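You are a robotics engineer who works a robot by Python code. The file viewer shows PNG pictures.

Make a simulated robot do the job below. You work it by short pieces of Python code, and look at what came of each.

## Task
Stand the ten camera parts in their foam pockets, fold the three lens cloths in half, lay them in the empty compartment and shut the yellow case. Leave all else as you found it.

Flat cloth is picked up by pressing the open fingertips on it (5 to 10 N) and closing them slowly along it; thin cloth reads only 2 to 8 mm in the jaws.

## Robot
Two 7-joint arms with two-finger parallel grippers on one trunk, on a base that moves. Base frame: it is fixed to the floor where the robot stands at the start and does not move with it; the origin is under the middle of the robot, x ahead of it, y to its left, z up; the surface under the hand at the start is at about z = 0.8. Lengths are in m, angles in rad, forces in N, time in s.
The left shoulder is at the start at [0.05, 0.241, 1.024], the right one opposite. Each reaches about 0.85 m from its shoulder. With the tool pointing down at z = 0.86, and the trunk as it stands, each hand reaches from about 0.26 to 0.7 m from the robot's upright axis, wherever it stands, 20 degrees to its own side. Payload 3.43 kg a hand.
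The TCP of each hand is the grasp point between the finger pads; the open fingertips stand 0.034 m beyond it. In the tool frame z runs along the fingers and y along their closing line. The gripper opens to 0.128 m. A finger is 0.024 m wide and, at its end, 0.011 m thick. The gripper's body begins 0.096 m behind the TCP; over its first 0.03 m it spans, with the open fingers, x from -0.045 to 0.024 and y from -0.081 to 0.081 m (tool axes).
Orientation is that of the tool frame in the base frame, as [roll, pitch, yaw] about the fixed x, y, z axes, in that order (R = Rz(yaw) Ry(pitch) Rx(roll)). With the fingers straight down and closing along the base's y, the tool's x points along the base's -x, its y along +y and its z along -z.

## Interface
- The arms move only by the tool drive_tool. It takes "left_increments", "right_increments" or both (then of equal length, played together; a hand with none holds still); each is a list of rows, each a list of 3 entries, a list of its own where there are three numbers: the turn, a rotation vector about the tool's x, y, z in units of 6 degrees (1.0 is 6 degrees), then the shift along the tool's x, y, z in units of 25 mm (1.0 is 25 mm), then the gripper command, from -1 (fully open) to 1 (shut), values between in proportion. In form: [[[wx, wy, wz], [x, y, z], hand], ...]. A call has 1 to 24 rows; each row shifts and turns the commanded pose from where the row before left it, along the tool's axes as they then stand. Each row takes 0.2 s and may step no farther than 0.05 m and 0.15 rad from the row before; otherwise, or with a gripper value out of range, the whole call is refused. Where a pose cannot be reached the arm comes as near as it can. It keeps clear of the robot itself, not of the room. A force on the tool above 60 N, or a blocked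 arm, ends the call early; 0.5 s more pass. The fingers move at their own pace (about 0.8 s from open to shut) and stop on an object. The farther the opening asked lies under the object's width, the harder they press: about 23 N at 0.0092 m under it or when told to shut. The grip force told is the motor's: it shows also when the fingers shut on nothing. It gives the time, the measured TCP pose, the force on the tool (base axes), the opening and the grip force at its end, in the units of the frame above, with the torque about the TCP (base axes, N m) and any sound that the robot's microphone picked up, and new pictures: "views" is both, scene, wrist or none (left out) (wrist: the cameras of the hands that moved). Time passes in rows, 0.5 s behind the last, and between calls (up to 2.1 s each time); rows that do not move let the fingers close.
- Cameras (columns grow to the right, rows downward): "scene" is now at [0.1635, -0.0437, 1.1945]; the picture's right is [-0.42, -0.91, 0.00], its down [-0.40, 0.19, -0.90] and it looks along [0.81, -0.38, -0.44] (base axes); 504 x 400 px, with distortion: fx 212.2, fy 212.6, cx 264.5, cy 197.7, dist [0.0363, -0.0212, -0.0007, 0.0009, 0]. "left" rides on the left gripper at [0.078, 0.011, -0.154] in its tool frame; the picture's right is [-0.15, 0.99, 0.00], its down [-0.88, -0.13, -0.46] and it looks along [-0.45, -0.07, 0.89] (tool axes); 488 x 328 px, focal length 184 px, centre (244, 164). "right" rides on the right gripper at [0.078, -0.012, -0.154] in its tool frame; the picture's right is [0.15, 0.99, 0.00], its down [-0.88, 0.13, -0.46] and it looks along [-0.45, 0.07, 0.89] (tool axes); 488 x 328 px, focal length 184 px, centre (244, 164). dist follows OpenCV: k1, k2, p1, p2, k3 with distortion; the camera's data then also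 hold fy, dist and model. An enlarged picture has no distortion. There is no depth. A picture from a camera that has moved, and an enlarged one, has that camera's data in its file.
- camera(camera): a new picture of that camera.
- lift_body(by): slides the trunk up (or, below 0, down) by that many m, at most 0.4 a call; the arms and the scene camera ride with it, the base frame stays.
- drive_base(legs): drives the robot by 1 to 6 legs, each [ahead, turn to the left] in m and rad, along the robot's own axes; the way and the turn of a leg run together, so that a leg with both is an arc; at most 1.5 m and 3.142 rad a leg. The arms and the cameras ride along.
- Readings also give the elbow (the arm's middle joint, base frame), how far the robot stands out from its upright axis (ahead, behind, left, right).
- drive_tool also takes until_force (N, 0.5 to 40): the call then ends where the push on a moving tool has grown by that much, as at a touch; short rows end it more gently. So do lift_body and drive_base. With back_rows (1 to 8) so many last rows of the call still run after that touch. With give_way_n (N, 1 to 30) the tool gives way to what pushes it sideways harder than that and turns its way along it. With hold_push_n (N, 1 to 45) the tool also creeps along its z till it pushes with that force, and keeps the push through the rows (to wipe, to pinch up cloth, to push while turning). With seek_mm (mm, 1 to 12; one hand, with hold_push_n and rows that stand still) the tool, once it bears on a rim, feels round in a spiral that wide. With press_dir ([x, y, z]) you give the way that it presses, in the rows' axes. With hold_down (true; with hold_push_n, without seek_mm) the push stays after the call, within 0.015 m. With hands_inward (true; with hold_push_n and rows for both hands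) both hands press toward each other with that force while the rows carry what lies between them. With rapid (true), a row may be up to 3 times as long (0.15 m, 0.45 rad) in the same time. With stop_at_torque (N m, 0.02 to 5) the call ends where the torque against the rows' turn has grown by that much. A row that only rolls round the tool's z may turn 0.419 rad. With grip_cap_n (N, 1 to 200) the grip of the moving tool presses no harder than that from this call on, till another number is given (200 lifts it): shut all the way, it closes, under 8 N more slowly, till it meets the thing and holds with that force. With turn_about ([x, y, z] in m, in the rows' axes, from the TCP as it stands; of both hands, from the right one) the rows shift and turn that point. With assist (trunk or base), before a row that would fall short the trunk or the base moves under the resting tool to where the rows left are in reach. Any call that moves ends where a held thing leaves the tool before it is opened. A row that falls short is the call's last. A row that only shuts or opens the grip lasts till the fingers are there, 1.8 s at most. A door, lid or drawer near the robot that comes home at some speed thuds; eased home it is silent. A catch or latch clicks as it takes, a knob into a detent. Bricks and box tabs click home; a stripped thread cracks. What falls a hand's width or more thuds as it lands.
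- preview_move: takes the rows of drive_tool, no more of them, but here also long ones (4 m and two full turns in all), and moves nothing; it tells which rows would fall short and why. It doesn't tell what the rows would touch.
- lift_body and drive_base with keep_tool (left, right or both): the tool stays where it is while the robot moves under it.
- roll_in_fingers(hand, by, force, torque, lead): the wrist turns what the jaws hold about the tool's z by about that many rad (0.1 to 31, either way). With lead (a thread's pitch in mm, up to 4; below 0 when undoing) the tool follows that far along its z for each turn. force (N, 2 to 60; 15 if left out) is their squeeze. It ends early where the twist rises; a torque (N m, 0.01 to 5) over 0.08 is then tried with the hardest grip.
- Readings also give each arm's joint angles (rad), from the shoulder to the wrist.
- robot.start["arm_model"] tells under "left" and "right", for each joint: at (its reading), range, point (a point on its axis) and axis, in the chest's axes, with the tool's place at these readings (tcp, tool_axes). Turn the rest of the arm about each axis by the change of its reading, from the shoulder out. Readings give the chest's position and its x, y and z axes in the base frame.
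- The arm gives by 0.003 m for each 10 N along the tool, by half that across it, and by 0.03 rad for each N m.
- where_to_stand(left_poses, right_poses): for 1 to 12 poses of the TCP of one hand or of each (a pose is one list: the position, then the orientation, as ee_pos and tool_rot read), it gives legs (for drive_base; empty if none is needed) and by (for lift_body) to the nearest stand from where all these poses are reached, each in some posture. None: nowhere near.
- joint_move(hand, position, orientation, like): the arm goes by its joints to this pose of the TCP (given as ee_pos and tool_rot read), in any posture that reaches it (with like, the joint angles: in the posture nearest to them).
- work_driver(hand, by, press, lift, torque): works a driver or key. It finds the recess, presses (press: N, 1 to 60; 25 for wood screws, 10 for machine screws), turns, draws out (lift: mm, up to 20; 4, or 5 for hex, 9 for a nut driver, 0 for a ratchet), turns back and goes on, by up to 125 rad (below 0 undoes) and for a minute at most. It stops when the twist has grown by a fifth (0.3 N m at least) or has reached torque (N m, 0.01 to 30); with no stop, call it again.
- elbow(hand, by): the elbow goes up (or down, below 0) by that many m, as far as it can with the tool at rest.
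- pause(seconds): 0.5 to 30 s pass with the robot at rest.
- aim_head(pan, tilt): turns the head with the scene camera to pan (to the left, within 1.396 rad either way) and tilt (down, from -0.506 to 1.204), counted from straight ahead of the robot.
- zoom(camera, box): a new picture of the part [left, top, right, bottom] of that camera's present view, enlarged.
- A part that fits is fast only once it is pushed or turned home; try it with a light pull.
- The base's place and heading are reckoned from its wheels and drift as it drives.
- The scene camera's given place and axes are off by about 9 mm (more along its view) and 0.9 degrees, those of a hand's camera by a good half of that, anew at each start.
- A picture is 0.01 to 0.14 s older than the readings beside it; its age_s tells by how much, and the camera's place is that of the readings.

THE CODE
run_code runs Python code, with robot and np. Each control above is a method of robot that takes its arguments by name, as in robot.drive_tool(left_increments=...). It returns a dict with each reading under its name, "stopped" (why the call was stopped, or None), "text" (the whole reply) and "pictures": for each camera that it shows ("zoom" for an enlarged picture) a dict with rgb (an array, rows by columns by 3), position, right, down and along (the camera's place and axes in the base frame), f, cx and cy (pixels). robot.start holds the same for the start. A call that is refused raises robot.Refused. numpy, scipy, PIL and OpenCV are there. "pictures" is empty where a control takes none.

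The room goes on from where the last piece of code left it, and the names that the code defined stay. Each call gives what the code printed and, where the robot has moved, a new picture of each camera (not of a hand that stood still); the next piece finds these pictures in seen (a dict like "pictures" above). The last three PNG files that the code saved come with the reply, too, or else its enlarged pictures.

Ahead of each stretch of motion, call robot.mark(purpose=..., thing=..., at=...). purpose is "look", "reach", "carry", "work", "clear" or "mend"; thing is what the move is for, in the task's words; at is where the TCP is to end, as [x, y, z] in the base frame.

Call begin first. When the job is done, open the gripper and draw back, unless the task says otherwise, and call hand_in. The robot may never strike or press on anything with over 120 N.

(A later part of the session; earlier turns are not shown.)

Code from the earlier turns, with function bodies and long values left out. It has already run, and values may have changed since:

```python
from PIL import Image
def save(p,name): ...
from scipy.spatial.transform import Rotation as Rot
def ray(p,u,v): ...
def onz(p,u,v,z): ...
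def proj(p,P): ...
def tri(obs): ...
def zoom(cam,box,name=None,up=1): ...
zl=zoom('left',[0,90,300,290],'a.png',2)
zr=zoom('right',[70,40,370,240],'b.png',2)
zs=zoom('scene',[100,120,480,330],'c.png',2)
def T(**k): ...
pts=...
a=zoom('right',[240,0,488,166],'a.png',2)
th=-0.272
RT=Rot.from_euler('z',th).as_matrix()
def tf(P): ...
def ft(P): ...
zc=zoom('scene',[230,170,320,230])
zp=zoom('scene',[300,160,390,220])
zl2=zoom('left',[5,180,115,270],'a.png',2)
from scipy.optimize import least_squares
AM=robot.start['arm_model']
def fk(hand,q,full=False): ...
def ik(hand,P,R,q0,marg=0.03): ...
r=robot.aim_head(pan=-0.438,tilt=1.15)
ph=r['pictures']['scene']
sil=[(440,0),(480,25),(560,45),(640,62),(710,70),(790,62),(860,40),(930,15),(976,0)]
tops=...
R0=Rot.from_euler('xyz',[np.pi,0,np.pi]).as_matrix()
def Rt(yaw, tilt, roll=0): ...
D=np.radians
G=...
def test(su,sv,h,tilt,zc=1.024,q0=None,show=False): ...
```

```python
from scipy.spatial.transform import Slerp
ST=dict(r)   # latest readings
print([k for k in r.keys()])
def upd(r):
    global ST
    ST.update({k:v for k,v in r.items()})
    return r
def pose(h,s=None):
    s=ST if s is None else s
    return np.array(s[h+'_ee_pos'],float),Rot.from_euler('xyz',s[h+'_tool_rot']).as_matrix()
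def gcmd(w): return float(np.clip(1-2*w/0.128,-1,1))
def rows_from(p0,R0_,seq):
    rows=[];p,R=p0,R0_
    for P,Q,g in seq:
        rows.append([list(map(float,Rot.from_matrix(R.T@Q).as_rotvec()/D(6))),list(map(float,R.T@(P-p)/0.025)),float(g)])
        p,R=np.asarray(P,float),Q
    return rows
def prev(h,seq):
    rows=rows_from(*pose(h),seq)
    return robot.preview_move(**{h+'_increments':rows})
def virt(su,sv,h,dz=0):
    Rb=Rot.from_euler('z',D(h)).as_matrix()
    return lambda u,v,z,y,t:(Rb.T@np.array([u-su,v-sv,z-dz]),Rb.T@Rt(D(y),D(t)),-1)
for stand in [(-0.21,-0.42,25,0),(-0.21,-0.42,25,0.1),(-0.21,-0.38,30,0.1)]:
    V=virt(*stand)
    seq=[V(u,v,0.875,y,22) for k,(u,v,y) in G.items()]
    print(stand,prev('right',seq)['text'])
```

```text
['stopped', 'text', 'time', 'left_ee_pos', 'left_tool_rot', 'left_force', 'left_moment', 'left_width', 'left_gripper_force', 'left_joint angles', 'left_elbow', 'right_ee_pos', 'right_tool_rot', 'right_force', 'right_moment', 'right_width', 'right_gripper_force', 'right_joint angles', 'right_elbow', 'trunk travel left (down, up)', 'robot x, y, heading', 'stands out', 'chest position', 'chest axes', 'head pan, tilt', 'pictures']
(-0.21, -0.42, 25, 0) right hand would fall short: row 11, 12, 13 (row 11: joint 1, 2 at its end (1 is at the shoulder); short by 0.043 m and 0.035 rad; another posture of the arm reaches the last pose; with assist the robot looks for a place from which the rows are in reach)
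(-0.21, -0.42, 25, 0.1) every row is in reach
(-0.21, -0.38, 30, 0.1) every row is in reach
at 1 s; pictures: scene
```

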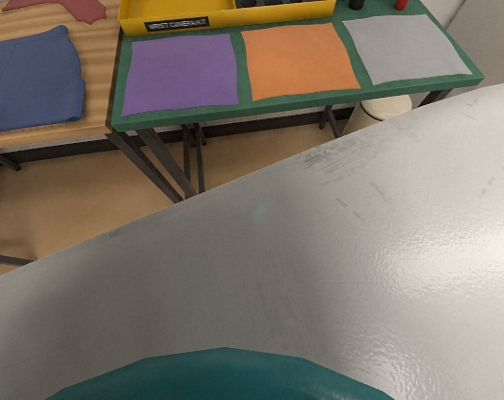

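```python
for stand in [(-0.21,-0.41,25,0.12),(-0.21,-0.41,25,0.16),(-0.21,-0.39,27,0.15),(-0.21,-0.39,27,0.19)]:
  V=virt(*stand)
  for tilt in (15,22):
    for z in (0.87,0.97):
        seq=[V(u,v,z,y,tilt) for k,(u,v,y) in G.items()]
        print(stand,tilt,z,prev('right',seq)['text'][:150])
```

```text
(-0.21, -0.41, 25, 0.12) 15 0.87 every row is in reach
(-0.21, -0.41, 25, 0.12) 15 0.97 right hand would fall short: row 11, 12, 13 (row 11: joint 1, 2 at its end (1 is at the shoulder); short by 0.049 m and 0.052 rad; another posture of 
(-0.21, -0.41, 25, 0.12) 22 0.87 every row is in reach
(-0.21, -0.41, 25, 0.12) 22 0.97 every row is in reach
(-0.21, -0.41, 25, 0.16) 15 0.87 every row is in reach
(-0.21, -0.41, 25, 0.16) 15 0.97 every row is in reach
(-0.21, -0.41, 25, 0.16) 22 0.87 every row is in reach
(-0.21, -0.41, 25, 0.16) 22 0.97 every row is in reach
(-0.21, -0.39, 27, 0.15) 15 0.87 every row is in reach
(-0.21, -0.39, 27, 0.15) 15 0.97 every row is in reach
(-0.21, -0.39, 27, 0.15) 22 0.87 every row is in reach
(-0.21, -0.39, 27, 0.15) 22 0.97 every row is in reach
(-0.21, -0.39, 27, 0.19) 15 0.87 every row is in reach
(-0.21, -0.39, 27, 0.19) 15 0.97 every row is in reach
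(-0.21, -0.39, 27, 0.19) 22 0.87 every row is in reach
(-0.21, -0.39, 27, 0.19) 22 0.97 every row is in reach
at 1 s; pictures: scene
```

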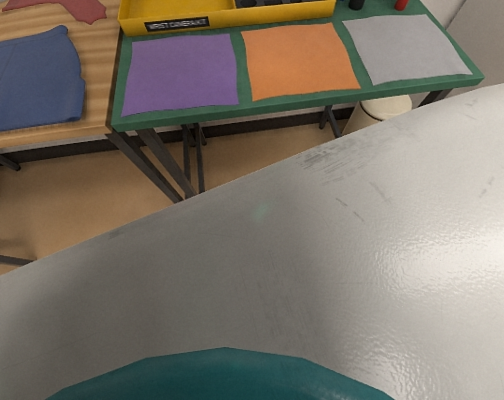

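```python
tg=ft([-0.215,-0.40,0]); x0,y0,h0=ST['robot x, y, heading']
c=np.arctan2(tg[1]-y0,tg[0]-x0); L=np.hypot(tg[0]-x0,tg[1]-y0); hf=th+D(26)
print(tg,c,L,hf)
robot.mark(purpose='reach',thing='camera parts',at=[0.68,-0.48,1.34])
r=upd(robot.lift_body(by=0.16))
r=upd(robot.drive_base(legs=[[0,float(c-h0)],[float(L),0],[0,float(hf-c)]]))
print(r['text'])
r=upd(robot.aim_head(pan=-0.68,tilt=0.75))
print(r['text'])
```

```text
[ 0.2364 -0.2165  0.    ] -0.7429799950362718 0.3236323940324994 0.18178560551852568
time: 10.8
left_ee_pos: [0.6719, -0.1223, 1.3042]
left_tool_rot: [-3.142, -0.002, -2.946]
left_force: [-0.4, -0.1, 0.0]
left_moment: [0.08, -0.14, 0.07]
left_width: 0.1281
left_gripper_force: 0.0
left_joint angles: [2.524, -0.082, -2.103, 0.796, 2.628, -1.895, 0.791]
left_elbow: [0.436, 0.025, 1.428]
right_ee_pos: [0.6855, -0.4555, 1.3422]
right_tool_rot: [3.14, 0.005, -2.951]
right_force: [0.5, -2.0, -0.1]
right_moment: [0.26, 0.34, 0.08]
right_width: 0.1281
right_gripper_force: 0.1
right_joint angles: [-0.272, 2.559, 0.716, 1.197, 2.452, -2.007, 0.351]
right_elbow: [0.451, -0.582, 1.436]
trunk travel left (down, up): [-0.355, 0.046]
robot x, y, heading: [0.2412, -0.2152, 0.19]
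stands out: [0.49, 0.28, 0.3, 0.47]
chest position: [0.2413, -0.2143, 1.1836]
chest axes: [[0.9816, 0.1907, 0.0], [-0.1907, 0.9816, -0.0002], [0.0, 0.0002, 1.0]]
head pan, tilt: [-0.438, 1.15]
time: 12.1
left_ee_pos: [0.6718, -0.1224, 1.3042]
left_tool_rot: [-3.142, -0.002, -2.946]
left_force: [-0.3, -0.3, 0.0]
left_moment: [0.1, -0.13, 0.07]
left_width: 0.1281
left_gripper_force: 0.2
left_joint angles: [2.524, -0.082, -2.103, 0.796, 2.628, -1.895, 0.789]
left_elbow: [0.436, 0.025, 1.428]
right_ee_pos: [0.6856, -0.4556, 1.3422]
right_tool_rot: [3.14, 0.005, -2.951]
right_force: [0.5, -2.0, 0.0]
right_moment: [0.27, 0.35, 0.08]
right_width: 0.1281
right_gripper_force: 0.1
right_joint angles: [-0.272, 2.559, 0.716, 1.197, 2.452, -2.007, 0.351]
right_elbow: [0.451, -0.582, 1.436]
trunk travel left (down, up): [-0.355, 0.046]
robot x, y, heading: [0.2412, -0.2152, 0.19]
stands out: [0.49, 0.28, 0.3, 0.47]
chest position: [0.2413, -0.2145, 1.1836]
chest axes: [[0.9816, 0.191, 0.0], [-0.191, 0.9816, 0.0], [0.0, 0.0, 1.0]]
head pan, tilt: [-0.681, 0.752]
at 12 s; pictures: scene, right, left
```

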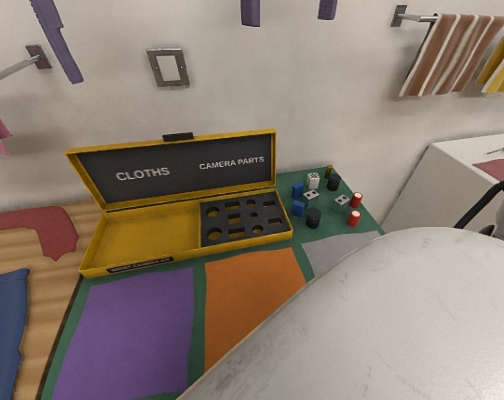

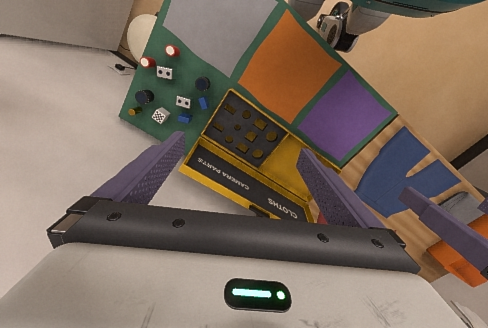

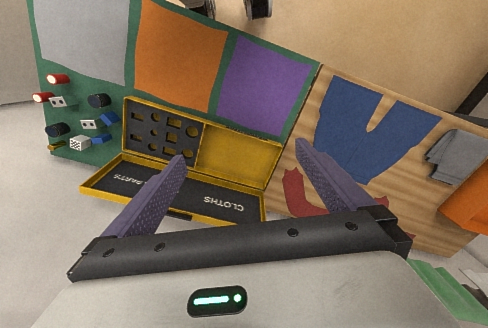

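```python
V1={}
V1['r_parts']=zoom('right',[115,40,237,128],'a.png',2)
V1['r_pock']=zoom('right',[185,85,307,173],'b.png',2)
V1['l_pock']=zoom('left',[110,90,232,172],'c.png',2)
V1['l_parts']=zoom('left',[20,72,142,154])
V1['s_pock']=zoom('scene',[192,175,300,260])
V1['s_parts']=zoom('scene',[280,155,380,235])
V1['r']=robot.camera(camera='right')['pictures']['right']; V1['l']=robot.camera(camera='left')['pictures']['left'];V1['s']=robot.camera(camera='scene')['pictures']['scene']
ST1=dict(ST)
```

```text
at 12 s; pictures: a.png, b.png, c.png
```

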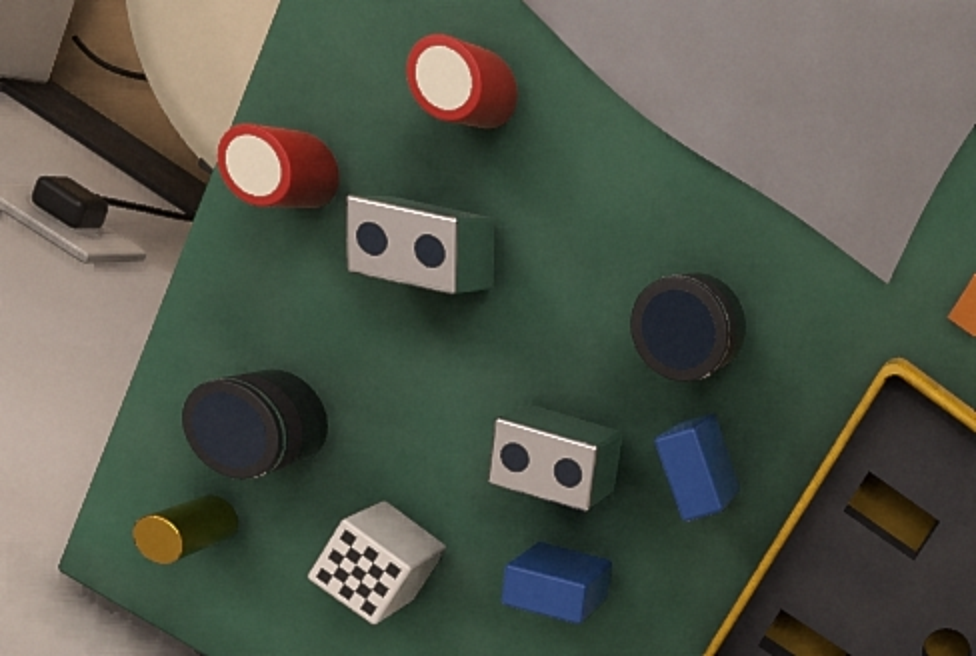

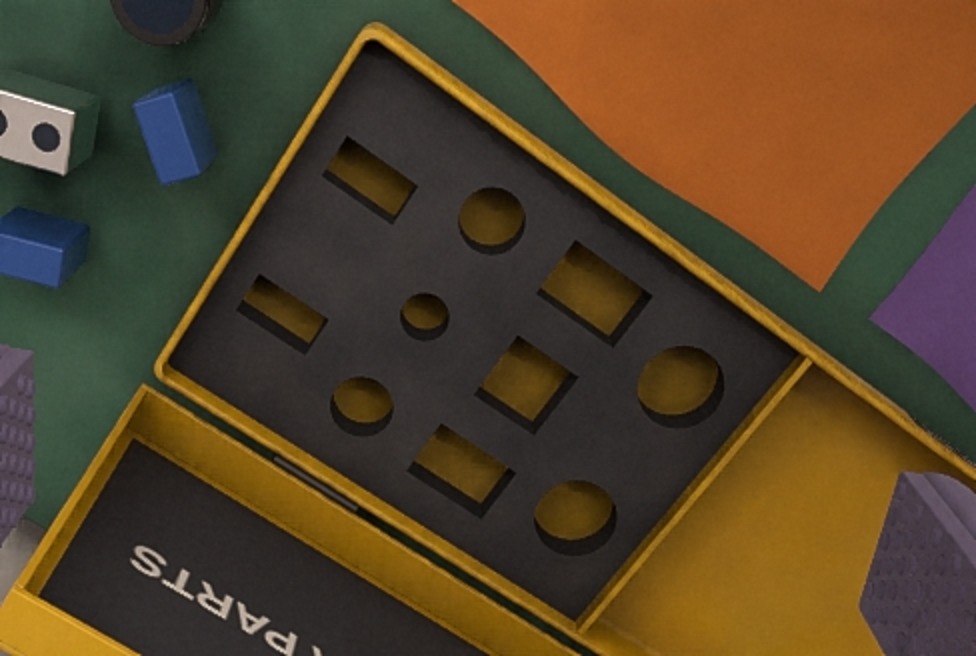

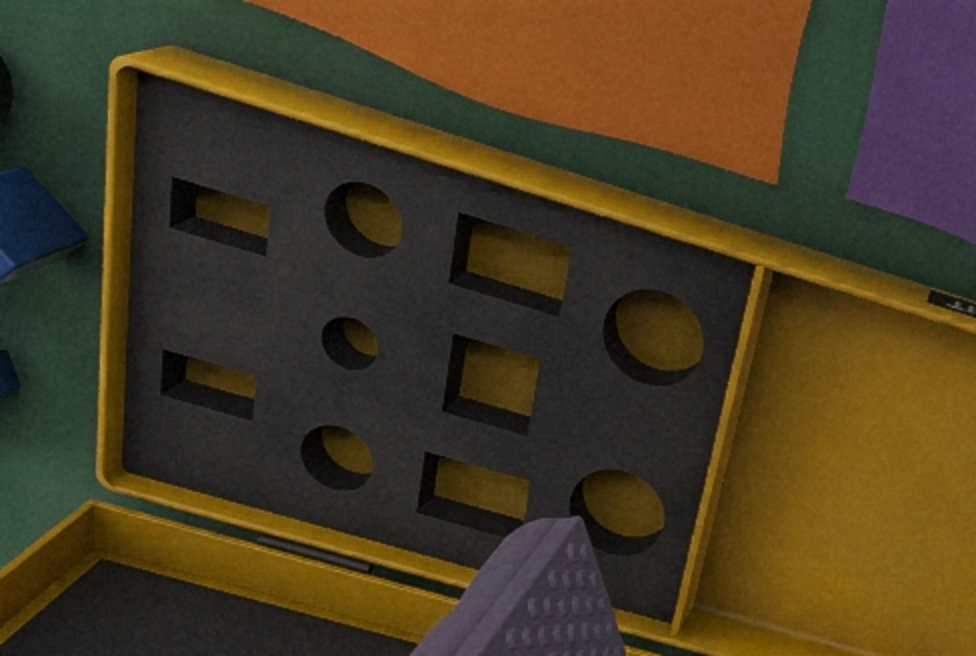

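```python
def show(p,name,up=2):
    im=Image.fromarray(p['rgb']); im.resize((im.width*up,im.height*up),Image.BICUBIC).save(name)
show(V1['l_parts'],'a.png');show(V1['s_pock'],'b.png');show(V1['s_parts'],'c.png')
```

```text
at 12 s; pictures: a.png, b.png, c.png
```

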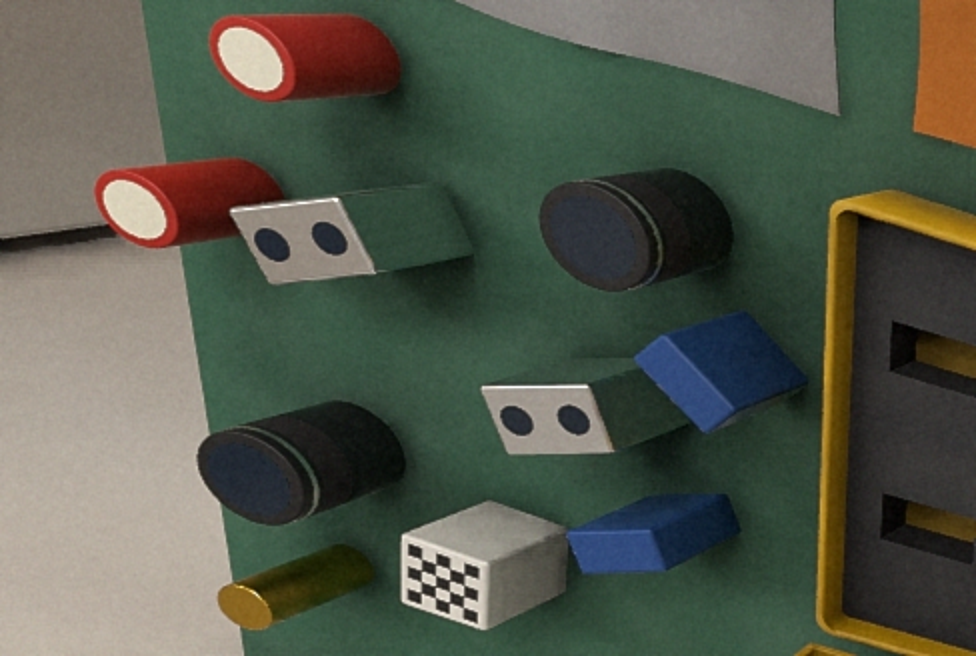

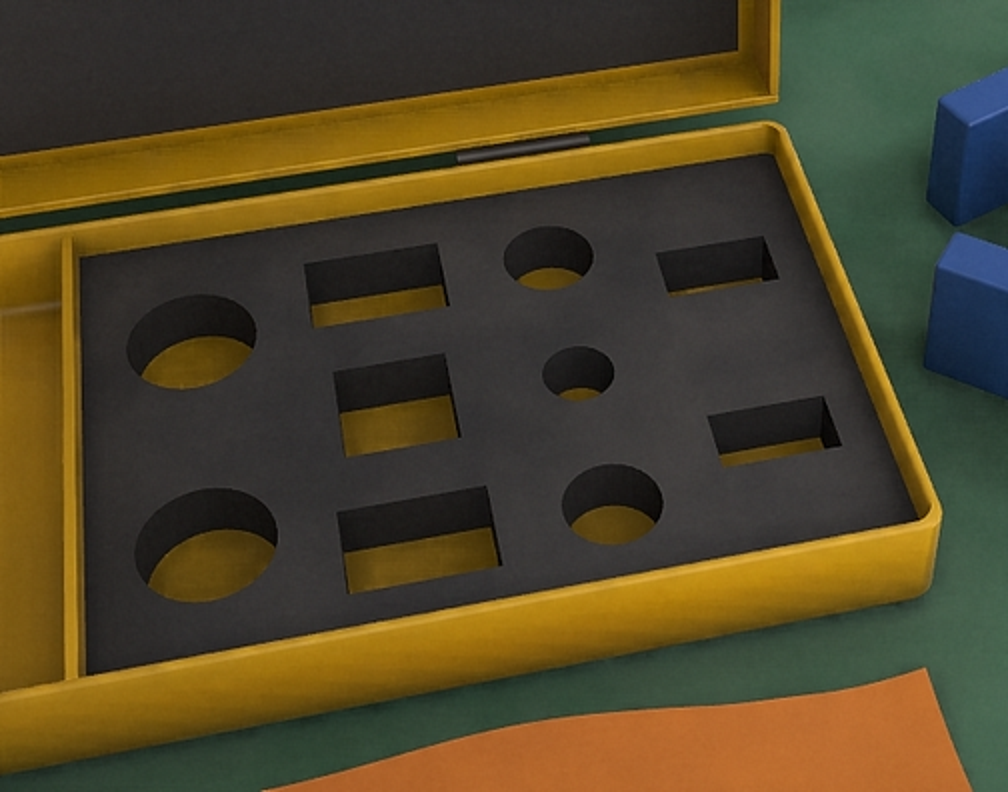

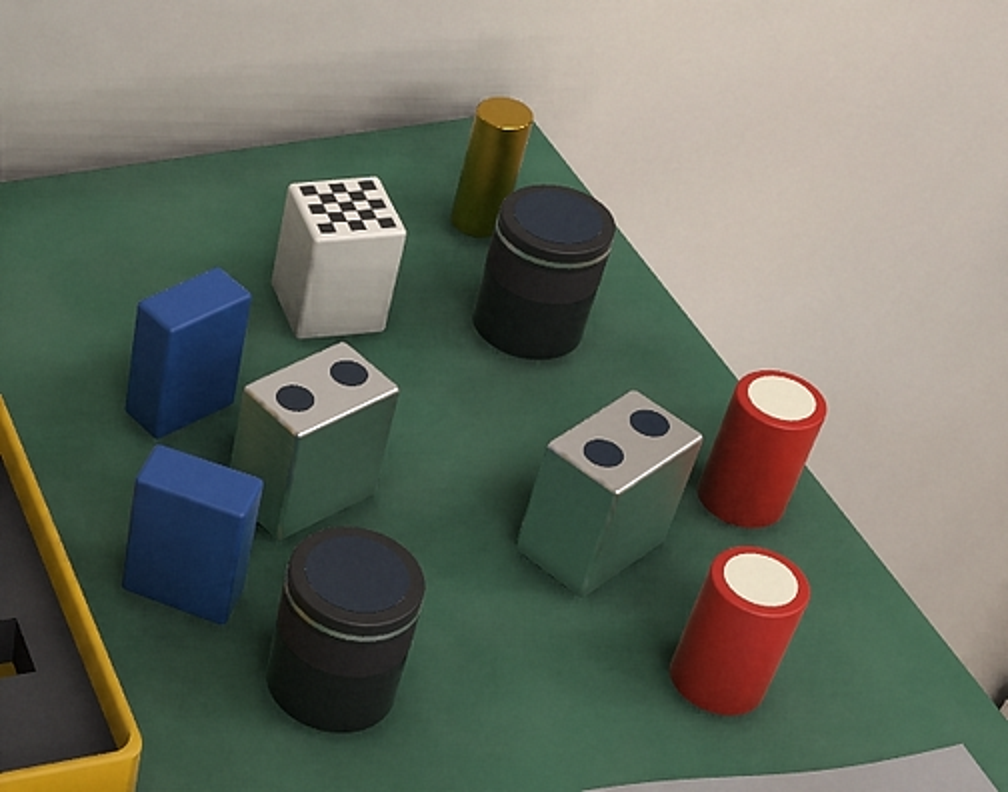

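```python
V1['r_f']=zoom('right',[160,110,330,200],'a.png',2)
V1['l_f']=zoom('left',[160,115,330,205],'b.png',2)
V1['s_f']=zoom('scene',[30,0,350,110],'c.png',2)
for h in ('right','left'):
    p,R=pose(h); w=ST[h+'_width']/2
    print(h,[2*proj(V1[h[0]+'_f'],p+R@np.array([x,y,0.034])) for y in (-w,w) for x in (0.012,-0.012)])
    print(h,[2*proj(V1['s_f'],p+R@np.array([x,y,0.034])) for y in (-w,w) for x in (0.012,-0.012)])
    c=V1[h[0]]; print(R.T@(c['position']-p),R.T@c['right'],R.T@c['down'],R.T@c['along'])
```

```text
right [array([142.9621, 188.7284]), array([142.6379, 308.5022]), array([821.4671, 284.689 ]), array([786.6381, 394.7113])]
right [array([979.9813, 149.5531]), array([937.7211, 146.9105]), array([761.9559, 161.7928]), array([721.5503, 157.8701])]
[ 0.0769 -0.0111 -0.1534] [ 0.1472  0.9891 -0.0005] [-0.8812  0.1308 -0.4543] [-0.4493  0.0673  0.8909]
left [array([145.8665, 259.1271]), array([180.3164, 368.4699]), array([821.2731, 164.2733]), array([821.4284, 283.1939])]
left [array([144.1317, 346.2921]), array([135.6779, 330.5646]), array([-575.8462,  451.1406]), array([-523.8235,  420.0826])]
[ 0.0781  0.0109 -0.1539] [-0.1461  0.9893  0.    ] [-0.8808 -0.1302 -0.4553] [-0.4505 -0.0665  0.8903]
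at 12 s; pictures: a.png, b.png, c.png
```

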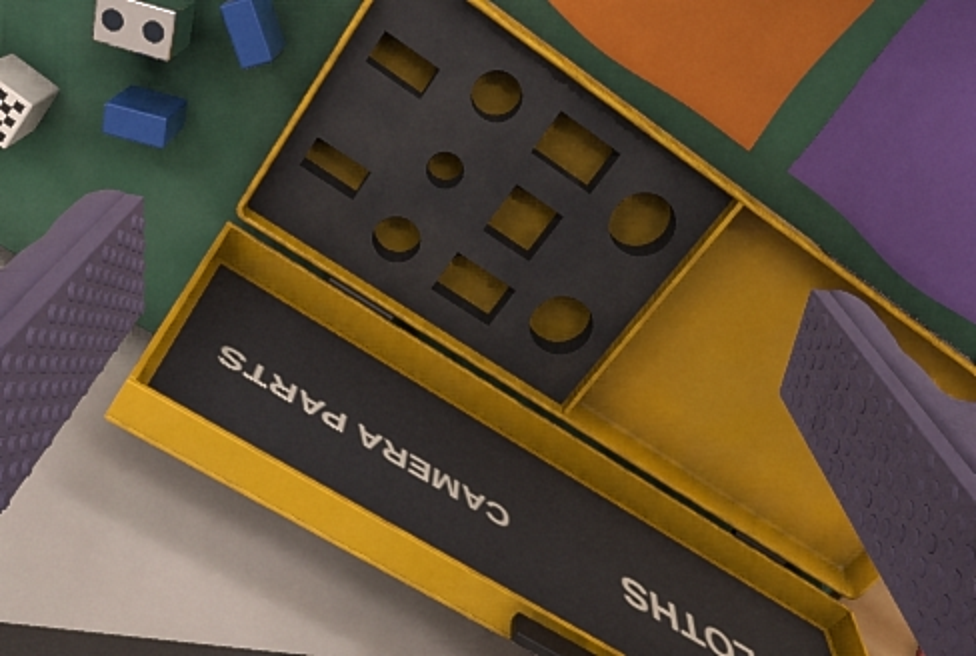

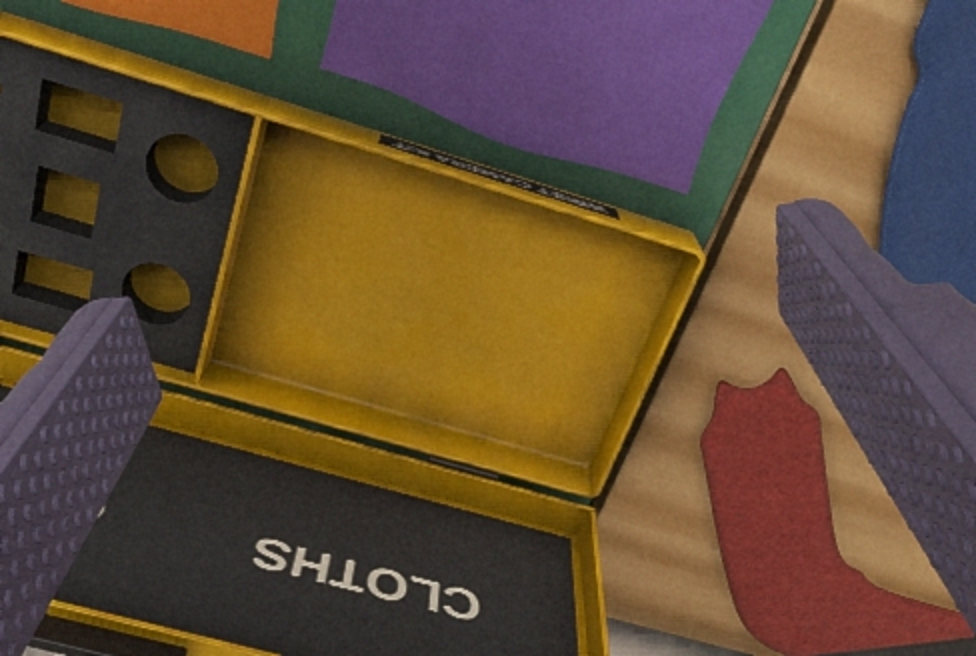

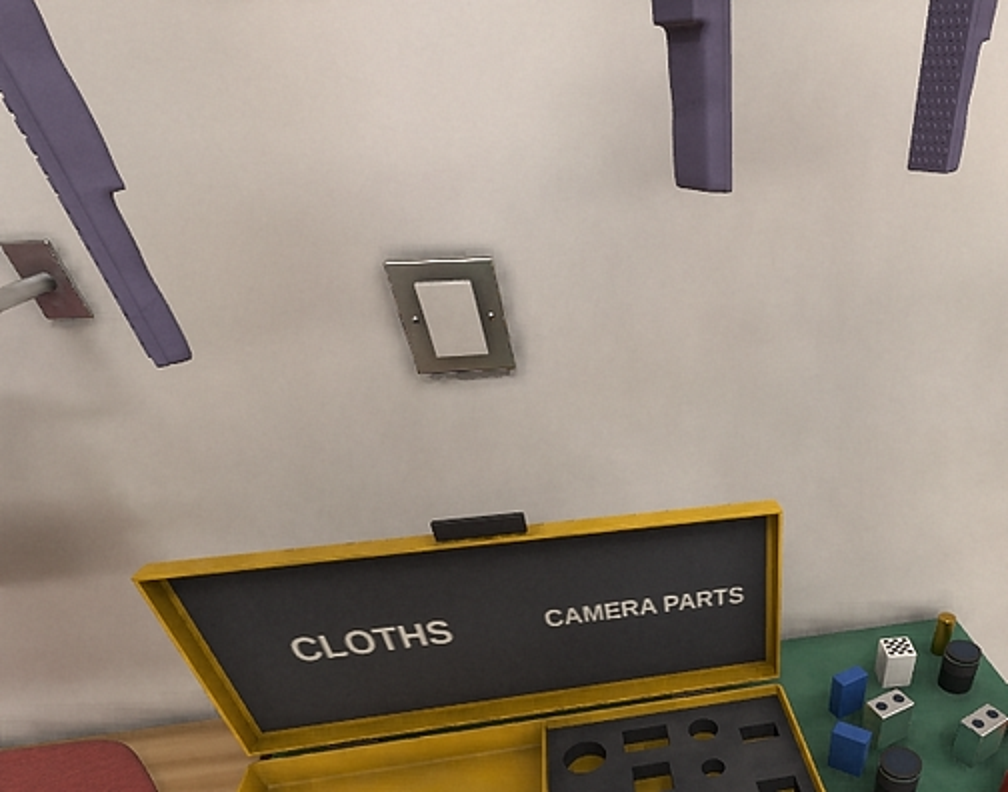

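```python
OBS=[]  # (cam, viewid, pic, name, u, v, sigma_px)
def add(cam,vid,pic,d,sig=1.0,up=2):
    for k,(u,v) in d.items(): OBS.append((cam,vid,pic,k,u/up,v/up,sig))
def rect(n,NR,NL,FL,FR): return {n+'_'+k:v for k,v in dict(NR=NR,NL=NL,FL=FL,FR=FR).items() if v is not None}
add('right','r1',V1['r_pock'],{**rect('BN',(347,136),(418,186),(394,223),(323,174)),**rect('BF',(259,274),(328,319),(306,353),(236,307)),**rect('SN',(577,240),(652,294),(612,346),(537,291)),**rect('CK',(520,336),(578,376),(534,433),(476,394)),**rect('SF',(441,423),(516,472),(482,518),(407,470)),
  'RN':(491,220),'GD':(424,316),'RF':(362,406),'LN':(681,386),'LF':(575,517),'oFL':(819,291),'pFR':(870,318)},0.6)
add('left','l1',V1['l_pock'],{**rect('BN',(173,177),(271,208),(267,254),(170,225)),**rect('BF',(163,350),(257,376),(253,418),(161,393)),**rect('SN',(458,212),(571,247),(559,315),(449,282)),**rect('CK',(453,334),(539,358),(528,435),(443,412)),**rect('SF',(425,452),(530,479),None,(418,513)),
  'RN':(364,219),'GD':(350,343),'RF':(337,457),'LN':(654,337),'LF':(617,512),'oFL':(778,184),'pFR':(846,198)},0.6)
add('scene','s1',V1['s_pock'],{**rect('BN',(842,446),(723,466),(707,415),(824,396)),**rect('BF',(779,279),(669,296),(656,252),(763,236)),**rect('SN',(502,566),(348,594),(337,512),(487,486)),**rect('CK',(461,437),(345,456),(333,370),(445,353)),**rect('SF',(449,307),(314,328),(304,264),(436,243)),
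  'RN':(612,504),'GD':(578,373),'RF':(548,258),'LN':(206,545),'LF':(191,341),'oFR':(927,668)},0.6)
add('right','r1',V1['r_parts'],dict(red1=(444,78),red2=(253,165),sil2a=(371,238),sil2b=(429,251),sil1a=(514,457),sil1b=(567,472),lens1=(679,328),lens2=(228,427),gold=(157,538),chk=(358,573),gFL=(889,283),oFR=(948,317)),0.6)
add('left','l1',V1['l_parts'],dict(red1=(249,58),red2=(134,209),sil2a=(271,244),sil2b=(329,238),sil1a=(516,420),sil1b=(573,419),lens1=(593,235),lens2=(246,477),gold=(244,605),chk=(442,581),gFL=(839,115),oFR=(914,130)),0.6)
add('scene','s1',V1['s_parts'],dict(red1=(760,579),red2=(781,398),sil2a=(649,423),sil2b=(603,453),sil1a=(349,373),sil1b=(294,398),lens1=(356,576),lens2=(556,214),gold=(504,113),chk=(348,206),gFR=(963,744)),0.6)
add('left','l1',V1['l_f'],dict(pFL=(689,194)),0.6)
for k,v in pts.items():
    if k[0] in 'pog' and k!='gold':
        for c,(cam,pic) in dict(l=('left',zl),r=('right',zr),s=('scene',zs)).items():
            if c in v: add(cam,c+'0',pic,{k:v[c]},0.7)
add('left','l0',zl2,dict(red1=(186,198),red2=(133,314),lens1=(497,276),lens2=(283,483),gold=(312,572),chk=(465,527),sil1a=(482,411),sil1b=(527,403),sil2a=(246,323),sil2b=(289,311),gFL=(694,104),oFR=(759,107)),0.8)
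add('scene','s0',zp,dict(red1=(384,229),red2=(385,180),lens1=(191,222),lens2=(270,128),gold=(240,96),chk=(171,124),sil2a=(324,183),sil2b=(303,191),sil1a=(179,168),sil1b=(154,175),gFL=(135,347),oFR=(94,351),gFR=(493,315)),1.0,1)
add('scene','s0',zc,dict(LF=(113,171),LN=(129,231),RF=(282,151),GD=(302,185),RN=(324,223),oFL=(91,332),oFR=(485,293),pFR=(41,342)),1.0,1)
FOB=[] # (cam, vid, pic, toolpose, sx, sy, w, u, v)
def addf(cam,vid,pic,h,d,s=None):
    s=ST if s is None else s
    for (sx,sy),(u,v) in d.items(): FOB.append((cam,vid,pic,pose(h,s),sx,sy,s[h+'_width']/2,u/2,v/2))
addf('right','r1',V1['r_f'],'right',{(1,-1):(143,197),(-1,-1):(143,308),(1,1):(811,290),(-1,1):(780,393)},ST1)
addf('left','l1',V1['l_f'],'left',{(1,-1):(130,297),(-1,-1):(162,396),(1,1):(776,205),(-1,1):(779,312)},ST1)
addf('scene','s1',V1['s_f'],'right',{(-1,-1):(908,169),(1,-1):(948,172),(1,1):(732,191)},ST1)
addf('scene','s1',V1['s_f'],'left',{(1,-1):(158,366)},ST1)
CAL={c:np.zeros(6) for c in ('scene','left','right')}
def corr(p,e,ev=None):
    M=np.array([p['right'],p['down'],p['along']]).T
    U,_,Vt=np.linalg.svd(M); M=U@Vt
    q=dict(p); pos=p['position']+M@e[:3]; M2=M@Rot.from_rotvec(e[3:]).as_matrix()
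    if ev is not None:
        pos=pos+ev[:3]; M2=Rot.from_rotvec(ev[3:]).as_matrix()@M2
    q['position']=pos; q['right'],q['down'],q['along']=M2.T
    return q
PT={}
def BA(verbose=True,zpri={}):
    global VE,FG
    names=sorted({o[3] for o in OBS if sum(1 for x in OBS if x[3]==o[3])>1}); ob=[o for o in OBS if o[3] in names]
    vids=sorted({o[1] for o in ob}|{o[1] for o in FOB}); cams=['scene','left','right']
    X0=np.array([PT[n] if n in PT else tri([(o[2],o[4],o[5]) for o in ob if o[3]==n])[0] for n in names])
    nv=len(vids); groups={}
    for o in ob: groups.setdefault(id(o[2]),[]).append(o)
    def unpack(x): return x[:18].reshape(3,6),x[18:21],x[21:24],x[24:24+6*nv].reshape(nv,6),x[24+6*nv:].reshape(-1,3)
    def f(x,det=False):
        E,dr,fg,EV,X=unpack(x); res=[];lab=[]
        for g in groups.values():
            cam,vid,pic=g[0][:3]; q=corr(pic,E[cams.index(cam)],EV[vids.index(vid)])
            P=X[[names.index(o[3]) for o in g]]
            if vid[1:]=='0': P=P@Rot.from_euler('z',dr[2]).as_matrix().T+[dr[0],dr[1],0]
            res.append(((proj(q,P)-np.array([o[4:6] for o in g]))/np.array([[o[6]] for o in g])).ravel()); lab+=[(vid,o[3]) for o in g]
        for cam,vid,pic,(p,R),sx,sy,w,u,v in FOB:
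            q=corr(pic,E[cams.index(cam)],EV[vids.index(vid)] if cam=='scene' else None)
            res.append((proj(q,p+R@np.array([sx*(0.011+fg[0]),sy*(w+fg[1]),0.034+fg[2]]))-[u,v])/(1.2 if cam!='scene' else 1.5)); lab.append((vid,'f',sx,sy))
        if det: return np.concatenate(res).reshape(-1,2),lab
        res+=[E[0]/([0.006,0.006,0.009]+[0.012]*3),E[1]/([0.0035,0.0035,0.005]+[0.007]*3),E[2]/([0.0035,0.0035,0.005]+[0.007]*3),dr/[0.02,0.02,0.03],fg/[0.001,0.0005,0.0005],(EV/([0.0005]*3+[0.001]*3)).ravel()]
        res.append([(X[names.index(n),2]-z)/s for n,(z,s) in zpri.items()])
        return np.concatenate(res)
    x0=np.r_[np.concatenate([CAL[c] for c in cams]),np.zeros(6+6*nv),X0.ravel()]
    s=least_squares(f,x0,loss='soft_l1',f_scale=2,x_scale=1e-3,max_nfev=40)
    E,dr,FG,EV,X=unpack(s.x); sd=np.sqrt(np.diag(np.linalg.inv(s.jac.T@s.jac)))
    for c,e in zip(cams,E): CAL[c]=e
    VE=dict(zip(vids,EV)); PT.update(dict(zip(names,X)))
    rr,lab=f(s.x,True)
    if verbose:
        print('rms',np.sqrt((rr**2).mean()),'drift',dr,'finger',FG); print(E); print('sd',sd[:18].reshape(3,6)); print('pt sd',np.median(sd[24+6*nv:].reshape(-1,3),0))
        print([(l,np.round(x,1)) for l,x in zip(lab,rr) if np.abs(x).max()>2.2])
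BA()
for k in PT: print(k,tf(PT[k]))
```

```text
rms 0.5435945987769951 drift [-0.0041 -0.0087  0.0057] finger [0.0005 0.0006 0.0001]
[[ 0.0042 -0.0006 -0.0155 -0.0078  0.0122  0.0067]
 [ 0.0057 -0.0059 -0.0097  0.0008  0.0009  0.0044]
 [-0.0007  0.0006 -0.0051  0.0034  0.007   0.0023]]
sd [[0.0012 0.0013 0.001  0.0029 0.0028 0.0024]
 [0.0006 0.0007 0.0011 0.0028 0.0024 0.0019]
 [0.0007 0.0007 0.001  0.0029 0.0028 0.0021]]
pt sd [0.0015 0.0015 0.0024]
[(('s1', 'lens2'), array([2.3, 2. ])), (('s0', 'lens2'), array([ 1.3, -2.2]))]
BF_FL [ 0.4342 -0.4994  0.8247]
BF_FR [ 0.4349 -0.5404  0.8234]
BF_NL [ 0.4135 -0.4996  0.8227]
BF_NR [ 0.4137 -0.5405  0.8224]
BN_FL [ 0.3541 -0.4989  0.8247]
BN_FR [ 0.3543 -0.54    0.8238]
BN_NL [ 0.3333 -0.4992  0.8229]
BN_NR [ 0.3331 -0.5402  0.8224]
CK_FL [ 0.4032 -0.3781  0.8243]
CK_FR [ 0.4031 -0.4166  0.8243]
CK_NL [ 0.3645 -0.3783  0.8243]
CK_NR [ 0.3645 -0.4165  0.8243]
GD [ 0.3843 -0.4607  0.8232]
LF [ 0.4289 -0.3315  0.8241]
LN [ 0.3387 -0.331   0.8237]
RF [ 0.442  -0.4608  0.8234]
RN [ 0.3259 -0.4604  0.8233]
SF_FL [ 0.4581 -0.3733  0.8242]
SF_FR [ 0.4588 -0.4217  0.8234]
SF_NL [ 0.4258 -0.3736  0.8235]
SF_NR [ 0.4266 -0.4219  0.8226]
SN_FL [ 0.3421 -0.3732  0.8238]
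SN_FR [ 0.3416 -0.4218  0.8241]
SN_NL [ 0.3098 -0.3731  0.8233]
SN_NR [ 0.3093 -0.4214  0.8242]
chk [ 0.5053 -0.7133  0.8469]
gFL [ 0.2613 -0.5773  0.7988]
gFR [ 0.2568 -0.8294  0.797 ]
gNL [ 0.0092 -0.5711  0.7965]
gNR [ 0.0032 -0.8201  0.7968]
gold [ 0.5411 -0.7935  0.8525]
lens1 [ 0.3249 -0.6403  0.8509]
lens2 [ 0.4766 -0.7849  0.8514]
oFL [ 0.2618 -0.2966  0.7989]
oFR [ 0.2573 -0.5469  0.8008]
oNL [ 0.0096 -0.2891  0.7984]
oNR [ 0.0046 -0.5377  0.7983]
pFL [ 0.2616 -0.0157  0.7998]
pFR [ 0.2576 -0.2658  0.7989]
pNL [ 0.0119 -0.0082  0.7988]
pNR [ 0.0067 -0.2564  0.7977]
red1 [ 0.2983 -0.7649  0.847 ]
red2 [ 0.3726 -0.8165  0.8466]
sil1a [ 0.4153 -0.6758  0.8491]
sil1b [ 0.4076 -0.6528  0.849 ]
sil2a [ 0.3693 -0.7645  0.8491]
sil2b [ 0.3597 -0.7425  0.8489]
at 12 s; pictures: none, as the robot has not moved
```

```python
def C(key):
    cam=dict(r='right',l='left',s='scene')[key[0]]
    return corr(V1[key],CAL[cam],VE[key[0]+'1'])
def t2(*o):
    X,e=tri([(C(k),u/2,v/2) for k,u,v in o]); return tf(X),e
def z2(k,u,v,z): return tf(onz(C(k),u/2,v/2,z))
print('divider near top',t2(('r_pock',809,364),('l_pock',763,267)))
print('divider far top',t2(('r_pock',583,630),('l_pock',676,632),('s_pock',67,238)))
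print('foam corner NR',z2('l_pock',136,68,0.8235),'FR',z2('l_pock',121,471,0.8235),z2('s_pock',774,154,0.8235),'FL',z2('s_pock',80,259,0.8235),'NL',z2('r_pock',797,358,0.8235))
print('case corners',t2(('r_pock',374,29),('l_pock',116,63),('s_pock',936,520)),t2(('r_pock',160,375),('l_pock',102,481),('s_pock',782,125)))
print('lid corners BR',t2(('r_f',231,223),('s_f',779,677)),'TR',t2(('r_f',129,380),('s_f',779,504)))
for nm,k,z,c4 in [('sil2','r_parts',0.849,[(348,195),(457,218),(455,293),(347,270)]),('sil1','r_parts',0.849,[(497,418),(596,447),(587,511),(489,483)]),('chk','r_parts',0.847,[(346,519),(408,564),(373,625),(307,576)]),
   ('sil2','s_parts',0.849,[(549,443),(635,391),(703,436),(618,493)]),('sil1','s_parts',0.849,[(245,389),(344,342),(399,389),(299,436)]),('chk','s_parts',0.847,[(288,183),(378,176),(406,233),(316,240)]),
   ('blu1','s_parts',0.849,[(158,445),(263,479),(246,518),(138,482)]),('blu2','s_parts',0.849,[(138,304),(220,268),(251,296),(169,334)]),
   ('blu1','r_parts',0.849,[(655,439),(693,427),(724,510),(685,522)]),('blu2','r_parts',0.849,[(506,566),(583,586),(579,623),(502,603)]),
   ('blu1','l_parts',0.849,[(635,357),(666,335),(736,410),(706,434)]),('blu2','l_parts',0.849,[(567,534),(652,531),(667,571),(582,574)])]:
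    Q=np.array([z2(k,u,v,z)[:2] for u,v in c4]); E=np.diff(np.r_[Q,Q[:1]],axis=0)
    print(nm,k,Q.mean(0),[(float(round(np.linalg.norm(e),4)),round(np.degrees(np.arctan2(e[1],e[0])))) for e in E])
print('blu1 top',t2(('s_parts',201,481),('l_parts',686,384),('r_parts',689,474)),'blu2 top',t2(('s_parts',194,300),('l_parts',617,552),('r_parts',542,594)))
for nm,k,z,p1,p2 in [('lens','s_parts',0.851,(288,574),(425,582)),('red','s_parts',0.847,(711,576),(809,584)),('gold','s_parts',0.8525,(475,111),(533,116)),('pL','s_pock',0.8235,(135,553),(278,537)),('pR','s_pock',0.8235,(562,504),(664,504)),('pG','s_pock',0.8235,(543,375),(614,371))]:
    print(nm,np.linalg.norm(z2(k,*p1,z)-z2(k,*p2,z)))
print('bottoms',t2(('s_parts',225,623),('l_parts',748,312)),t2(('s_parts',518,541),('l_parts',472,254),('r_parts',494,287)))
```

```text
divider near top (array([ 0.2897, -0.2899,  0.8352]), [0.0009, 0.0009])
divider far top (array([ 0.4774, -0.2913,  0.8363]), [0.0001, 0.0008, 0.0008])
foam corner NR [ 0.2918 -0.5563  0.8235] FR [ 0.4805 -0.5561  0.8235] [ 0.4782 -0.5563  0.8235] FL [ 0.4797 -0.2939  0.8235] NL [ 0.293  -0.292   0.8235]
case corners (array([ 0.2855, -0.5554,  0.8392]), [0.0011, 0.0018, 0.0008]) (array([ 0.4803, -0.557 ,  0.8373]), [0.0026, 0.0002, 0.0025])
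lid corners BR (array([ 0.4883, -0.5585,  0.8412]), [0.0011, 0.0011]) TR (array([ 0.5028, -0.5573,  1.0461]), [0.0019, 0.0019])
sil2 r_parts [ 0.3641 -0.7528] [(0.0448, 114), (0.0293, 23), (0.0453, -66), (0.0291, -158)]
sil1 r_parts [ 0.4113 -0.6635] [(0.0444, 109), (0.0292, 19), (0.0448, -71), (0.0293, -161)]
chk r_parts [ 0.505  -0.7131] [(0.0322, 85), (0.0366, -3), (0.0352, -97), (0.0355, 173)]
sil2 s_parts [ 0.3633 -0.753 ] [(0.0438, -67), (0.0278, -156), (0.0445, 114), (0.0288, 23)]
sil1 s_parts [ 0.41   -0.6637] [(0.0451, -70), (0.0284, -162), (0.0444, 108), (0.0275, 20)]
chk s_parts [ 0.5046 -0.7128] [(0.0357, -96), (0.0354, 174), (0.0345, 84), (0.0353, -5)]
blu1 s_parts [ 0.3772 -0.608 ] [(0.0364, -129), (0.0194, 143), (0.0369, 51), (0.0193, -39)]
blu2 s_parts [ 0.464  -0.6372] [(0.0378, -71), (0.0182, -163), (0.0379, 110), (0.0187, 17)]
blu1 r_parts [ 0.3769 -0.6067] [(0.0184, 141), (0.0379, 51), (0.0193, -39), (0.0379, -130)]
blu2 r_parts [ 0.4646 -0.6369] [(0.0361, 110), (0.0182, 21), (0.0365, -70), (0.0181, -160)]
blu1 l_parts [ 0.3772 -0.6075] [(0.0183, 138), (0.0363, 49), (0.0191, -39), (0.0374, -132)]
blu2 l_parts [ 0.4649 -0.6373] [(0.0377, 110), (0.0186, 19), (0.0382, -70), (0.0186, -163)]
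blu1 top (array([ 0.3765, -0.6073,  0.8497]), [0.0004, 0.0003, 0.0002]) blu2 top (array([ 0.4647, -0.6373,  0.8487]), [0.0002, 0.0002, 0.0001])
lens 0.04217019711600276
red 0.029897290891431855
gold 0.02244549391677331
pL 0.04489295657130736
pR 0.033130652498317995
pG 0.02454277133956735
bottoms (array([ 0.3601, -0.6166,  0.7945]), [0.0008, 0.0008]) (array([ 0.3674, -0.7255,  0.802 ]), [0.0012, 0.0011, 0.0006])
at 12 s; pictures: none, as the robot has not moved
```

```python
def TR(yaw,tilt,roll=0): return RT@Rt(D(yaw),D(tilt),D(roll))
def path(p0,R0_,g0,wps,vmax=0.2,wmax=0.6,blend=0.04,acc=0.5,vend=0.0):
    """wps: list of (P,R,g). rounded corners, eased speed; returns one (P,R,g) a row"""
    Ps=[np.asarray(p0,float)]+[np.asarray(w[0],float) for w in wps]; Rs=Rot.from_matrix([R0_]+[w[1] for w in wps]); gs=[g0]+[w[2] for w in wps]
    n=len(Ps); L=[max(np.linalg.norm(Ps[i+1]-Ps[i]),1e-6) for i in range(n-1)]
    ts=np.linspace(0,n-1,(n-1)*200+1); P=np.array([np.interp(ts,range(n),[p[k] for p in Ps]) for k in range(3)]).T
    for i in range(1,n-1):
        bl=blend[i-1] if hasattr(blend,'__len__') else blend
        b=min(bl,0.5*L[i-1],0.5*L[i])
        if b<1e-5: continue
        ta,tb=i-b/L[i-1],i+b/L[i]; A=Ps[i]+(Ps[i-1]-Ps[i])*b/L[i-1]; B=Ps[i]+(Ps[i+1]-Ps[i])*b/L[i]
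        m=(ts>ta)&(ts<tb); s=np.interp(ts[m],[ta,i,tb],[0,.5,1])[:,None]; P[m]=(1-s)**2*A+2*s*(1-s)*Ps[i]+s*s*B
    Rr=Slerp(range(n),Rs)(ts); dw=np.linalg.norm((Rr[:-1].inv()*Rr[1:]).as_rotvec(),axis=1)
    ds=np.maximum(np.linalg.norm(np.diff(P,axis=0),axis=1),dw*vmax/wmax)+1e-9; S=np.r_[0,np.cumsum(ds)]
    v=np.minimum(vmax,np.minimum(np.sqrt(2*acc*S+1e-4),np.sqrt(2*acc*0.6*(S[-1]-S)+max(vend,0.01)**2)))
    Tm=np.r_[0,np.cumsum(ds/(0.5*(v[1:]+v[:-1])))]; N=max(1,int(np.ceil(Tm[-1]/0.2)))
    tt=np.interp(np.arange(1,N+1)*Tm[-1]/N,Tm,ts); tt[-1]=n-1
    Pn=np.array([np.interp(tt,ts,P[:,k]) for k in range(3)]).T; Rn=Slerp(range(n),Rs)(np.clip(tt,0,n-1)).as_matrix()
    return [(Pn[i],Rn[i],gs[min(n-1,int(np.ceil(tt[i]-1e-9)))]) for i in range(N)]
CMD={h:(*pose(h),-1.0) for h in ('left','right')}
def brief(r,hs=('right',)):
    for h in hs:
        p,R=pose(h,r); c=CMD[h]
        print(h,'t',r['time'],'tcp',tf(p),'err mm',np.round((p-c[0])@RT*1000,1),'rot',np.round(np.degrees(Rot.from_matrix(R@c[1].T).as_rotvec()@RT),2),'F',np.round(np.array(r[h+'_force'])@RT,1),'w',r[h+'_width'],'grip',r[h+'_gripper_force'],'stopped',r['stopped'])
    for l in r['text'].split('\n'):
        if ':' not in l or l.split(':')[0] not in ST0KEYS: print('  >',l)
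ST0KEYS=set(robot.start.keys())
def run(h,seq,start=None,quiet=False,**kw):
    p0,R0_=(CMD[h][:2] if start is None else start)
    rows=rows_from(p0,R0_,seq)
    for i in range(0,len(rows),24):
        r=upd(robot.drive_tool(**{h+'_increments':rows[i:i+24]},**kw))
        CMD[h]=seq[min(i+24,len(rows))-1]
        if r['stopped']: break
    if not quiet or r['stopped']: brief(r,(h,))
    return r
def go(h,wps,hold=0,vmax=0.2,wmax=0.6,blend=0.04,check=True,**kw):
    seq=path(*CMD[h],wps,vmax=vmax,wmax=wmax,blend=blend); seq+=[seq[-1]]*hold
    if check:
        t=robot.preview_move(**{h+'_increments':rows_from(*CMD[h][:2],seq[:24])})['text']
        if 'every row is in reach' not in t: raise Exception(t)
    return run(h,seq,**kw)
def grip_pose(top,yaw,tilt=15,depth=0.0055,dz=0):
    R=TR(yaw,tilt); Gp=ft(np.array(top,float))+[0,0,dz-depth]
    return Gp-0.024*R[:,2],R
top=tf(PT['lens1']); P,R=grip_pose(top,0)
robot.mark(purpose='reach',thing='camera part: lens',at=list(map(float,P)))
r=go('right',[(P+[0,0,0.15],R,-1)])
print(r['right_joint angles'])
c=robot.camera(camera='right')['pictures']['right'];p,R_=pose('right');print(R_.T@(c['position']-p),R_.T@c['right'],R_.T@c['along'])
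```

```text
right t 14.9 tcp [ 0.3183 -0.6402  1.0183] err mm [-0.4  0.1 -0.3] rot [ 0.02  0.1  -0.03] F [ 2.6 -0.2  0.4] w 0.1281 grip 0.0 stopped None
  > right joints allow a turn about the tool's z of: [2.094, -3.84]
[0.492, 1.831, -0.414, 2.15, 1.6, -1.367, 0.949]
[ 0.0775 -0.0109 -0.1533] [0.1482 0.9889 0.0006] [-0.4506  0.0669  0.8902]
at 15 s; pictures: scene, right
```

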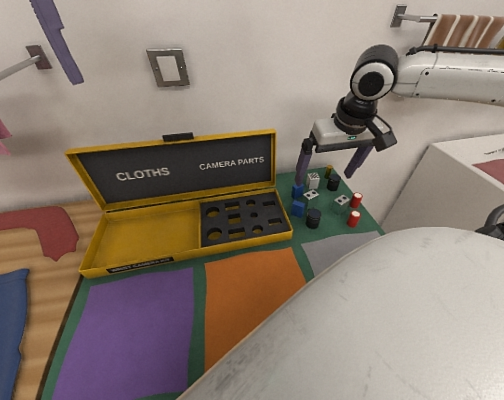

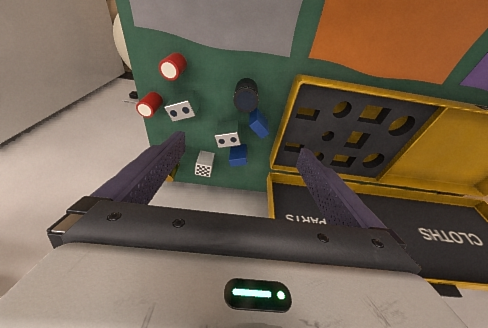

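```python
from PIL import ImageDraw
def overlay(pic,cam,name,P3=None,up=2,lines=()):
    q=corr(pic,CAL[cam]); im=Image.fromarray(pic['rgb']); im=im.resize((im.width*up,im.height*up),Image.BICUBIC); d=ImageDraw.Draw(im); out={}
    for k,X in (P3 or {}).items():
        u,v=proj(q,X)*up
        if 0<u<im.width and 0<v<im.height: d.ellipse([u-1.5,v-1.5,u+1.5,v+1.5],fill=(0,255,255)); out[k]=(int(round(u)),int(round(v)))
    for Ls,col in lines:
        uv=proj(q,np.array(Ls))*up
        for u,v in uv: d.ellipse([u-0.8,v-0.8,u+0.8,v+0.8],fill=col)
    im.save(name); return out
V2={}; ST2=dict(ST)
V2['parts']=zoom('right',[130,45,310,185]); V2['pock']=zoom('right',[280,85,420,179]); V2['s']=zoom('scene',[285,125,385,205])
print(overlay(V2['parts'],'right','a.png',PT)); print(overlay(V2['pock'],'right','b.png',PT))
p,R=pose('right'); print(overlay(V2['s'],'scene','c.png',{(sx,sy):p+R@np.array([sx*0.0115,sy*0.0646,0.034]) for sx in (1,-1) for sy in (1,-1)}))
```

```text
{'BF_FL': (869, 505), 'BF_FR': (784, 492), 'BF_NL': (883, 467), 'BF_NR': (797, 455), 'BN_FL': (938, 354), 'BN_FR': (841, 339), 'BN_NL': (957, 305), 'BN_NR': (858, 289), 'RF': (939, 526), 'chk': (407, 586), 'gFL': (814, 55), 'gold': (246, 624), 'lens1': (609, 259), 'lens2': (248, 529), 'oFR': (901, 59), 'red1': (247, 117), 'red2': (134, 303), 'sil1a': (494, 450), 'sil1b': (550, 442), 'sil2a': (270, 319), 'sil2b': (327, 304)}
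{'BF_FL': (148, 472), 'BF_FR': (22, 454), 'BF_NL': (170, 416), 'BF_NR': (41, 398), 'BN_FL': (251, 249), 'BN_FR': (107, 226), 'BN_NL': (280, 176), 'BN_NR': (132, 151), 'CK_FL': (560, 446), 'CK_FR': (443, 429), 'CK_NL': (635, 341), 'CK_NR': (511, 322), 'GD': (332, 356), 'LF': (650, 527), 'LN': (848, 286), 'RF': (253, 504), 'RN': (432, 173), 'SF_FL': (482, 576), 'SF_FR': (344, 557), 'SF_NL': (533, 502), 'SF_NR': (388, 482), 'SN_FL': (699, 275), 'SN_FR': (537, 248), 'SN_NL': (777, 166), 'SN_NR': (607, 137)}
{(1, 1): (173, 598), (1, -1): (626, 529), (-1, 1): (147, 528), (-1, -1): (591, 463)}
at 15 s; pictures: a.png, b.png, c.png
```

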